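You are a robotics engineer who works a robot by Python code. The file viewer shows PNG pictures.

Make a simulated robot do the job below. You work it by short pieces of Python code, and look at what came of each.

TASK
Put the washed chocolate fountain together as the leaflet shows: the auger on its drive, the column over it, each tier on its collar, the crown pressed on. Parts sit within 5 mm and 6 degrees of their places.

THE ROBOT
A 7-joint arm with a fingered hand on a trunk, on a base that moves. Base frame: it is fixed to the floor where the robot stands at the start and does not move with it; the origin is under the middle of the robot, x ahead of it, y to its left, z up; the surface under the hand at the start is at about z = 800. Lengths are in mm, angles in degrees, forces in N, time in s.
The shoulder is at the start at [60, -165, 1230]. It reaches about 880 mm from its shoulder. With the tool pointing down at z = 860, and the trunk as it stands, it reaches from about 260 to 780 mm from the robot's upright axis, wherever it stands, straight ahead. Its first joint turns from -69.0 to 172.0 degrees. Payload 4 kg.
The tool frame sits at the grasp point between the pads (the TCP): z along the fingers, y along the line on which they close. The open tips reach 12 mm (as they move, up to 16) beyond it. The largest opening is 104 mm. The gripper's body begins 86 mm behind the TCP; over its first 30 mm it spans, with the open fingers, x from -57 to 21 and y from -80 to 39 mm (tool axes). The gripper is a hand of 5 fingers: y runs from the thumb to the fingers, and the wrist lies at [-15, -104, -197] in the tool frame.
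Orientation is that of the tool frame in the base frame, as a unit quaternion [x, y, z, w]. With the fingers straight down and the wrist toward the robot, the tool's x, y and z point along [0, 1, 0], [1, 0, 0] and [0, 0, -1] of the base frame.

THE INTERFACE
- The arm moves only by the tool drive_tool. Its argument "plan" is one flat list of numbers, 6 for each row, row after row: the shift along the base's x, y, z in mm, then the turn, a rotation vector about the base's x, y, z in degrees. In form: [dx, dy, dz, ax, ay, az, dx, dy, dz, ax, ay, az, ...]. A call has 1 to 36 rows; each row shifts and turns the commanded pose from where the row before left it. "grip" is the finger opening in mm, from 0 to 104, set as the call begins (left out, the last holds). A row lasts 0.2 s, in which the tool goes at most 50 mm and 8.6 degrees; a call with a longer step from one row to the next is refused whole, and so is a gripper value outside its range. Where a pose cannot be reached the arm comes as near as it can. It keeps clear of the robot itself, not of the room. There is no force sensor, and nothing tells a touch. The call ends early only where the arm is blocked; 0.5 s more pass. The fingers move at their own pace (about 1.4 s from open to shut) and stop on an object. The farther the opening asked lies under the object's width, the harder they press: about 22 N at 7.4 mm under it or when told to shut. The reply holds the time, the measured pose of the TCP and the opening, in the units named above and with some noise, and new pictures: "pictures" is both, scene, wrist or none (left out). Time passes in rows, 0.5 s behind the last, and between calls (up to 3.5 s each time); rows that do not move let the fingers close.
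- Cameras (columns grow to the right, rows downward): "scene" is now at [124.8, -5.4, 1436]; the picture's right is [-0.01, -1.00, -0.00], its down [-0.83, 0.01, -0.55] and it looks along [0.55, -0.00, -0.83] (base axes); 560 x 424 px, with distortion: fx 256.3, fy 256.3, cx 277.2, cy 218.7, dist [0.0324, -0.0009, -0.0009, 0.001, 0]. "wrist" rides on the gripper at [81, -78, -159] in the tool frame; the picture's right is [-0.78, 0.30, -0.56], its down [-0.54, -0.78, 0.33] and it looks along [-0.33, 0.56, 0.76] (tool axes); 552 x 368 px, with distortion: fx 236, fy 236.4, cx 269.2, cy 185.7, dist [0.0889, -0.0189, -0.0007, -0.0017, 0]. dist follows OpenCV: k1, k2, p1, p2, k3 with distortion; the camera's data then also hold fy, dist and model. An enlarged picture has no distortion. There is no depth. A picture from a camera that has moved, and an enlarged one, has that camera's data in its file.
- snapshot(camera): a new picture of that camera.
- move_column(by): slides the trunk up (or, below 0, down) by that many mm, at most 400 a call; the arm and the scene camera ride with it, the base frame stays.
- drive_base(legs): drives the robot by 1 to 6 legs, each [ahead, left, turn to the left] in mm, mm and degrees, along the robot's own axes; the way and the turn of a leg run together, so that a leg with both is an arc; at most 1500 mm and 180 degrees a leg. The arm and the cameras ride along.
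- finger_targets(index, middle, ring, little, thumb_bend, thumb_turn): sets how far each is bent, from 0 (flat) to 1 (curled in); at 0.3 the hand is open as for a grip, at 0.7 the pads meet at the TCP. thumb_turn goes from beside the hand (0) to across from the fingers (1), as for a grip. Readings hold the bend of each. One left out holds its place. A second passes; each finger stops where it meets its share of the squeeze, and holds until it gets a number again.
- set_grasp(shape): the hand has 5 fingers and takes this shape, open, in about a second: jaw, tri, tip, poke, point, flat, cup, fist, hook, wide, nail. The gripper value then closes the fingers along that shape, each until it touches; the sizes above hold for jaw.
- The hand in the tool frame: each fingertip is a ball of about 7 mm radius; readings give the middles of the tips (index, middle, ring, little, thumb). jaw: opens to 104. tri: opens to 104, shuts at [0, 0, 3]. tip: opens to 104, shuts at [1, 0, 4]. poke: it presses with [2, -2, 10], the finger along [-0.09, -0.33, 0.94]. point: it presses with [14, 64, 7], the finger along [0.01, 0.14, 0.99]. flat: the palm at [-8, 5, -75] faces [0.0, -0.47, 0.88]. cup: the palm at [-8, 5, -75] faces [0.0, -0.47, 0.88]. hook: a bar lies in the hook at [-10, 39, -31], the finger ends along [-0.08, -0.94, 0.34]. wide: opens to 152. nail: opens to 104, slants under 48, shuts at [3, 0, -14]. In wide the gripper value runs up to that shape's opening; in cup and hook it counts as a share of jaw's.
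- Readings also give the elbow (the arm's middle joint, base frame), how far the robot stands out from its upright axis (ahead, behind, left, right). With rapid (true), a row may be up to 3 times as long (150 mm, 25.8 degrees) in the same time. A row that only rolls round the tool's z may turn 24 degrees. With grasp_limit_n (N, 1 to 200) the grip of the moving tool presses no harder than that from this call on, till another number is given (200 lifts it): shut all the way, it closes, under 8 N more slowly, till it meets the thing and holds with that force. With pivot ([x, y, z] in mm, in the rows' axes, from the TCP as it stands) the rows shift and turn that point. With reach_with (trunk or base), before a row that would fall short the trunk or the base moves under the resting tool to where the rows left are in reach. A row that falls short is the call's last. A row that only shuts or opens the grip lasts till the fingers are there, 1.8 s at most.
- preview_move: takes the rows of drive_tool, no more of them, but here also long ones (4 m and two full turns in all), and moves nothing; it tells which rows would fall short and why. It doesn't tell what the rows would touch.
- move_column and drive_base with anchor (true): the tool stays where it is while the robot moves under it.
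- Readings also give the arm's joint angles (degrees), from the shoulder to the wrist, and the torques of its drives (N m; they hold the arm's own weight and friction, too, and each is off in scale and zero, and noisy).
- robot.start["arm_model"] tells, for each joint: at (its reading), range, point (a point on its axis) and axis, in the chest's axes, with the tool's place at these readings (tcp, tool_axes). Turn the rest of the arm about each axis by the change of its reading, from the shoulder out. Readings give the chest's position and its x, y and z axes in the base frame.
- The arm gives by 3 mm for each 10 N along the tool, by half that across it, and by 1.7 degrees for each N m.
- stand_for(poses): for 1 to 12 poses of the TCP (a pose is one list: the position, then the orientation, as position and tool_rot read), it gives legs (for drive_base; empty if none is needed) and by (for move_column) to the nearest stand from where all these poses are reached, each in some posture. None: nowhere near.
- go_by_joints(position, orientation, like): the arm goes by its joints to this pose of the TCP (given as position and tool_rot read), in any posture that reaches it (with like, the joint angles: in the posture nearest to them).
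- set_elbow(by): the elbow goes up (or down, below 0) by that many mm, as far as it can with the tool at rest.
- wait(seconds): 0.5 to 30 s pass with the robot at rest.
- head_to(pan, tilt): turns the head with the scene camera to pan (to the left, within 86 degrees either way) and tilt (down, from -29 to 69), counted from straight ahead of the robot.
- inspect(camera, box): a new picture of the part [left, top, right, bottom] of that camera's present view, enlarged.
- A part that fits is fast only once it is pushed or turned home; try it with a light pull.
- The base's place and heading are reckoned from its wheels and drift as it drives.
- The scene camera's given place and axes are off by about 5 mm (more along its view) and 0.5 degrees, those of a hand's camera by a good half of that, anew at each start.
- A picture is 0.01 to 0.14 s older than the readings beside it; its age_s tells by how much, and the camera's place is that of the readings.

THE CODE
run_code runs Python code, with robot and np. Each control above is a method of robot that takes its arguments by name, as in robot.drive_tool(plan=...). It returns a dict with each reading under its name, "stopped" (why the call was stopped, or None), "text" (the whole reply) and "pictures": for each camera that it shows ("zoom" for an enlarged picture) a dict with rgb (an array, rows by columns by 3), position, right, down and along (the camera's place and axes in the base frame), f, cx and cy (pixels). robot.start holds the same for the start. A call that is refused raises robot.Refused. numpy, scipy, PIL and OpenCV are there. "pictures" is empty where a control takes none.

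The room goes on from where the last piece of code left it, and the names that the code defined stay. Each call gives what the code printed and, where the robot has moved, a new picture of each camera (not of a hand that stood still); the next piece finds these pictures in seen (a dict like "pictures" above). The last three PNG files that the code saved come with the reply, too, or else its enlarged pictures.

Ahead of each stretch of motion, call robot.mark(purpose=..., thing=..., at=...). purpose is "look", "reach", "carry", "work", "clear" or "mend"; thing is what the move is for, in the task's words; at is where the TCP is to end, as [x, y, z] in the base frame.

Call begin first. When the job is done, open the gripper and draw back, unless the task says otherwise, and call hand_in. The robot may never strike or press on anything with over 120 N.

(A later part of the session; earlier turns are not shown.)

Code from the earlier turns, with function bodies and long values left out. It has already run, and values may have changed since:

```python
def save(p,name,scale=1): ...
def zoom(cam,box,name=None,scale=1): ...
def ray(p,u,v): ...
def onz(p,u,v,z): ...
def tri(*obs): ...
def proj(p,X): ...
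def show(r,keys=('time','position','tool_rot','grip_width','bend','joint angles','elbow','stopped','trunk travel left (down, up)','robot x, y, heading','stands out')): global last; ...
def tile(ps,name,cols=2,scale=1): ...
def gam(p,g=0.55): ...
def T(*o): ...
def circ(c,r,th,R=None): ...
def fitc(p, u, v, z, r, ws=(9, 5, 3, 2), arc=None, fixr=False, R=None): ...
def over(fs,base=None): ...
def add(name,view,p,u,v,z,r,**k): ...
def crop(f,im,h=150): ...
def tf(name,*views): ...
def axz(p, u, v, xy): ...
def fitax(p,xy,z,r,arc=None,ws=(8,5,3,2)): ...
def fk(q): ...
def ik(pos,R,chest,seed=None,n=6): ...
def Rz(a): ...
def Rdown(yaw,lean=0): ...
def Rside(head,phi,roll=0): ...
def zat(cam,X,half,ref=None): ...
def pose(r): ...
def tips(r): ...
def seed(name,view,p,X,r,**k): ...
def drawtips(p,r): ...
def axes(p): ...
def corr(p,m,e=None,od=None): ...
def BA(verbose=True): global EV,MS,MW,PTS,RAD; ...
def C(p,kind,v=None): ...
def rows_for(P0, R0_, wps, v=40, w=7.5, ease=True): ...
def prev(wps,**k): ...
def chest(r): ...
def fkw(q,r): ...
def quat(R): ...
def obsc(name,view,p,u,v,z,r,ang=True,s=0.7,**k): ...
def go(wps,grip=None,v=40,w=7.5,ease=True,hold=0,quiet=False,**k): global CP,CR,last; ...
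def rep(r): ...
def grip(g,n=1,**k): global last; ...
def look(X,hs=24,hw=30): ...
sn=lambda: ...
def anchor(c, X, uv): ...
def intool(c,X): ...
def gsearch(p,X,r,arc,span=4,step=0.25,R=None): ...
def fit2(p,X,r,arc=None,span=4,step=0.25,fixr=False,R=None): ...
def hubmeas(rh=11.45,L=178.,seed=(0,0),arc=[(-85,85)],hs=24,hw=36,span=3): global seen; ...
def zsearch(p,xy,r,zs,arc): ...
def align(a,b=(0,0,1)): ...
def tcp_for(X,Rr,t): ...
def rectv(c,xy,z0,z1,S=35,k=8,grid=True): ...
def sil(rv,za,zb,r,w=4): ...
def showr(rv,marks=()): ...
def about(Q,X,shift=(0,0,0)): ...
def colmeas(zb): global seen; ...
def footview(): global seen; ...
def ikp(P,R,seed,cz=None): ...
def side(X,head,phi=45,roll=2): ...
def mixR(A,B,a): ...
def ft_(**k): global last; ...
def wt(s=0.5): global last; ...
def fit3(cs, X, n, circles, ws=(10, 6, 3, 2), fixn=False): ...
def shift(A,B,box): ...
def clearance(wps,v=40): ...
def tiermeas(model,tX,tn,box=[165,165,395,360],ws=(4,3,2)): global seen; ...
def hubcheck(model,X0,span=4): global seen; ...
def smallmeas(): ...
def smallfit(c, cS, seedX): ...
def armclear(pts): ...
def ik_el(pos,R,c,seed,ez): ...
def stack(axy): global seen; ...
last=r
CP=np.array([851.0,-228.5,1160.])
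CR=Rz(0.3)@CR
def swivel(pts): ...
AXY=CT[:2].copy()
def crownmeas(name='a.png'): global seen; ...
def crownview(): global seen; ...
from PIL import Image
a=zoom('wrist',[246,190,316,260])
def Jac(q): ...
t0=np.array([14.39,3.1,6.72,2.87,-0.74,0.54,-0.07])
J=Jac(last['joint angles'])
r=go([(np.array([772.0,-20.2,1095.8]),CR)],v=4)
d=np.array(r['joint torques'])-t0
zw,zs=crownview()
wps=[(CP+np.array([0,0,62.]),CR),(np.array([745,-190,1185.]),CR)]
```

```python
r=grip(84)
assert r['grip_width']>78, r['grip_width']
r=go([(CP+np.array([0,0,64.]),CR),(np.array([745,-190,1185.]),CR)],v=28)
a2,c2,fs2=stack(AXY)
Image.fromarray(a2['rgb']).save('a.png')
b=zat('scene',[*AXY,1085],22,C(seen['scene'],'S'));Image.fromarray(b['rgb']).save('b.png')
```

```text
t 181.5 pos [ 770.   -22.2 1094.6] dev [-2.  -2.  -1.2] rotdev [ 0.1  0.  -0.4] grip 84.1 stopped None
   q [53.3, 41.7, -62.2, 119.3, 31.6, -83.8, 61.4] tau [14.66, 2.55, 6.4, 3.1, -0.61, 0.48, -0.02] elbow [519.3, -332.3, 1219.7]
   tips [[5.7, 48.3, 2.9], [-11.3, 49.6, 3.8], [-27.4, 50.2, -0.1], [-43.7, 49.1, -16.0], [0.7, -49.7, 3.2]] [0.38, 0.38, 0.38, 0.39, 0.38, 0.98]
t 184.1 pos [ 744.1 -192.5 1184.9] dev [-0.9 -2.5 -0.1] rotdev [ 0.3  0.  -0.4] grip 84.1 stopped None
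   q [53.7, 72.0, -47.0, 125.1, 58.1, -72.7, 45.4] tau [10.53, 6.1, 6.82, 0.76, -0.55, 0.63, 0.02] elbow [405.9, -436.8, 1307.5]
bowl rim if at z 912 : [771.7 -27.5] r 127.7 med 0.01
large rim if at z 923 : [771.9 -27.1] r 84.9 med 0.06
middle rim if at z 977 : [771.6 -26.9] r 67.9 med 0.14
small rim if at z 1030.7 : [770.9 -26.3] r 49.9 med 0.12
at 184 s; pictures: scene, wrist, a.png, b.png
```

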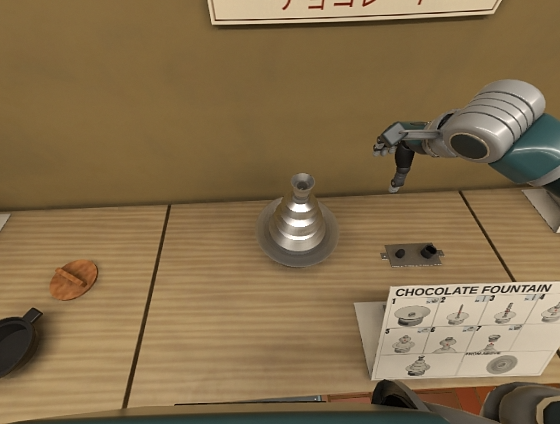

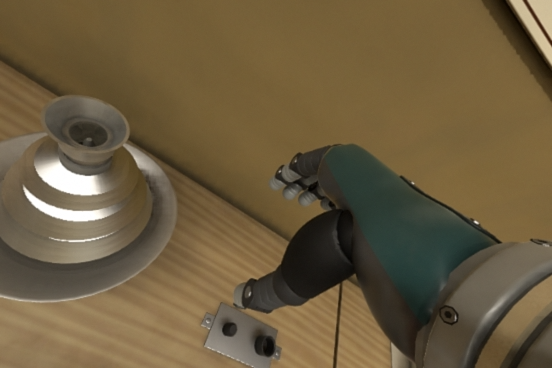

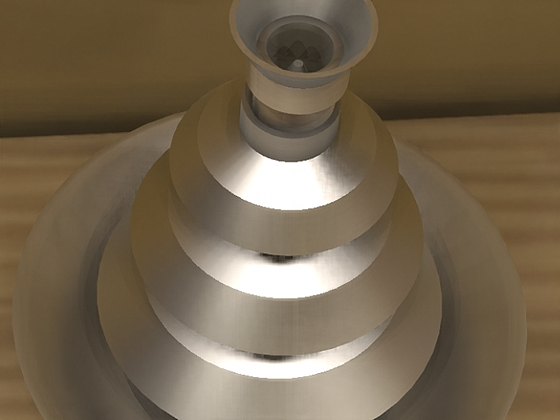

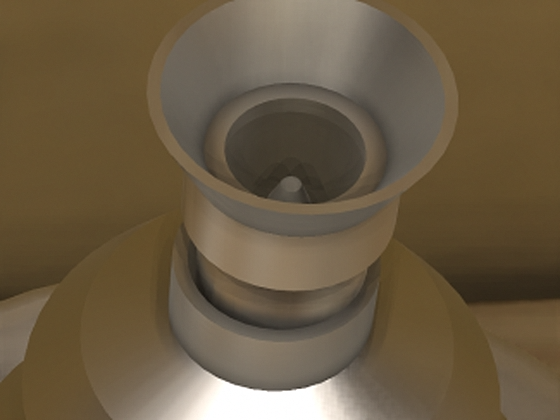

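```python
seen=sn()
cS=C(seen['scene'],'S');cW=C(seen['wrist'],'W')
ps=zat('scene',[*AXY,1105],26,cS);pw=zat('wrist',[*AXY,1100],58,cW)
zs=C(ps,'S');zw=C(pw,'W')
for nm,c in (('S',zs),('W',zw)):
    g=fit2(c,[*AXY,1118.5],28.8,[(-180,180)],span=6,step=.5)
    print(nm,g['c'],'r %.1f med %.2f'%(g['r'],g['med']),axz(c,*g['uv'],AXY))
rS=rectv(zs,AXY,1040,1160,S=38,k=6);rW=rectv(zw,AXY,1040,1160,S=38,k=6)
tile([showr(rS,(17,20.7,28.8)),showr(rW,(17,20.7,28.8))],'a.png')
Image.fromarray(zoom('scene',[375,315,545,390])['rgb']).save('b.png')
Image.fromarray(zoom('wrist',[0,85,220,305])['rgb']).save('c.png')
```

```text
S [ 772.7  -27.7 1118.5] r 29.0 med 0.08 (np.float64(1118.5), 0.4)
W [ 772.2  -25.8 1118.5] r 29.1 med 0.12 (np.float64(1119.3), 1.5)
at 184 s; pictures: a.png, b.png, c.png
```

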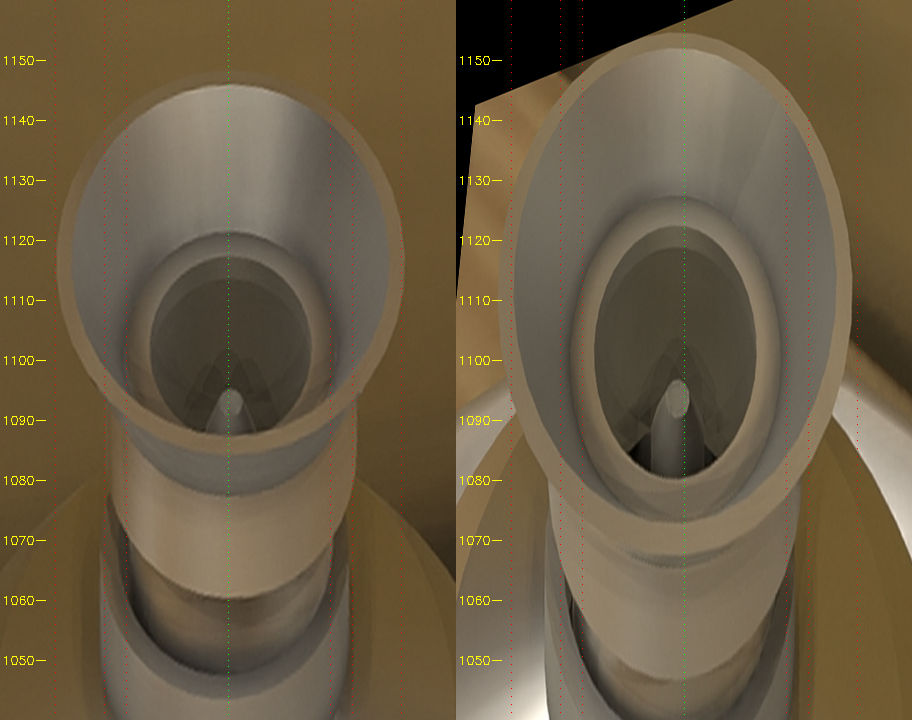

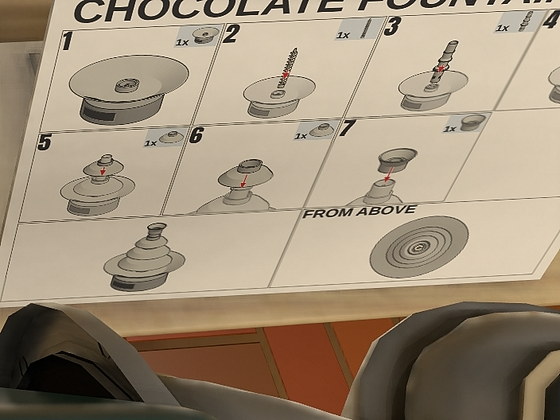

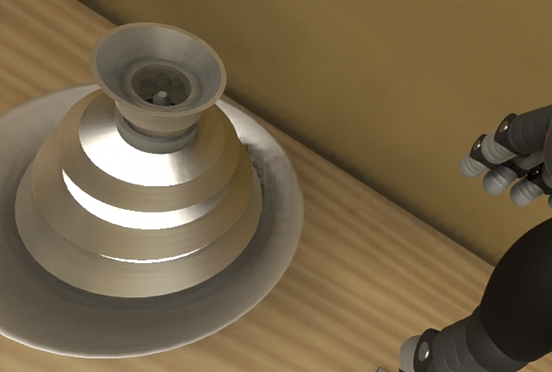

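Request:
hand_in()

```text
Handed in.
```

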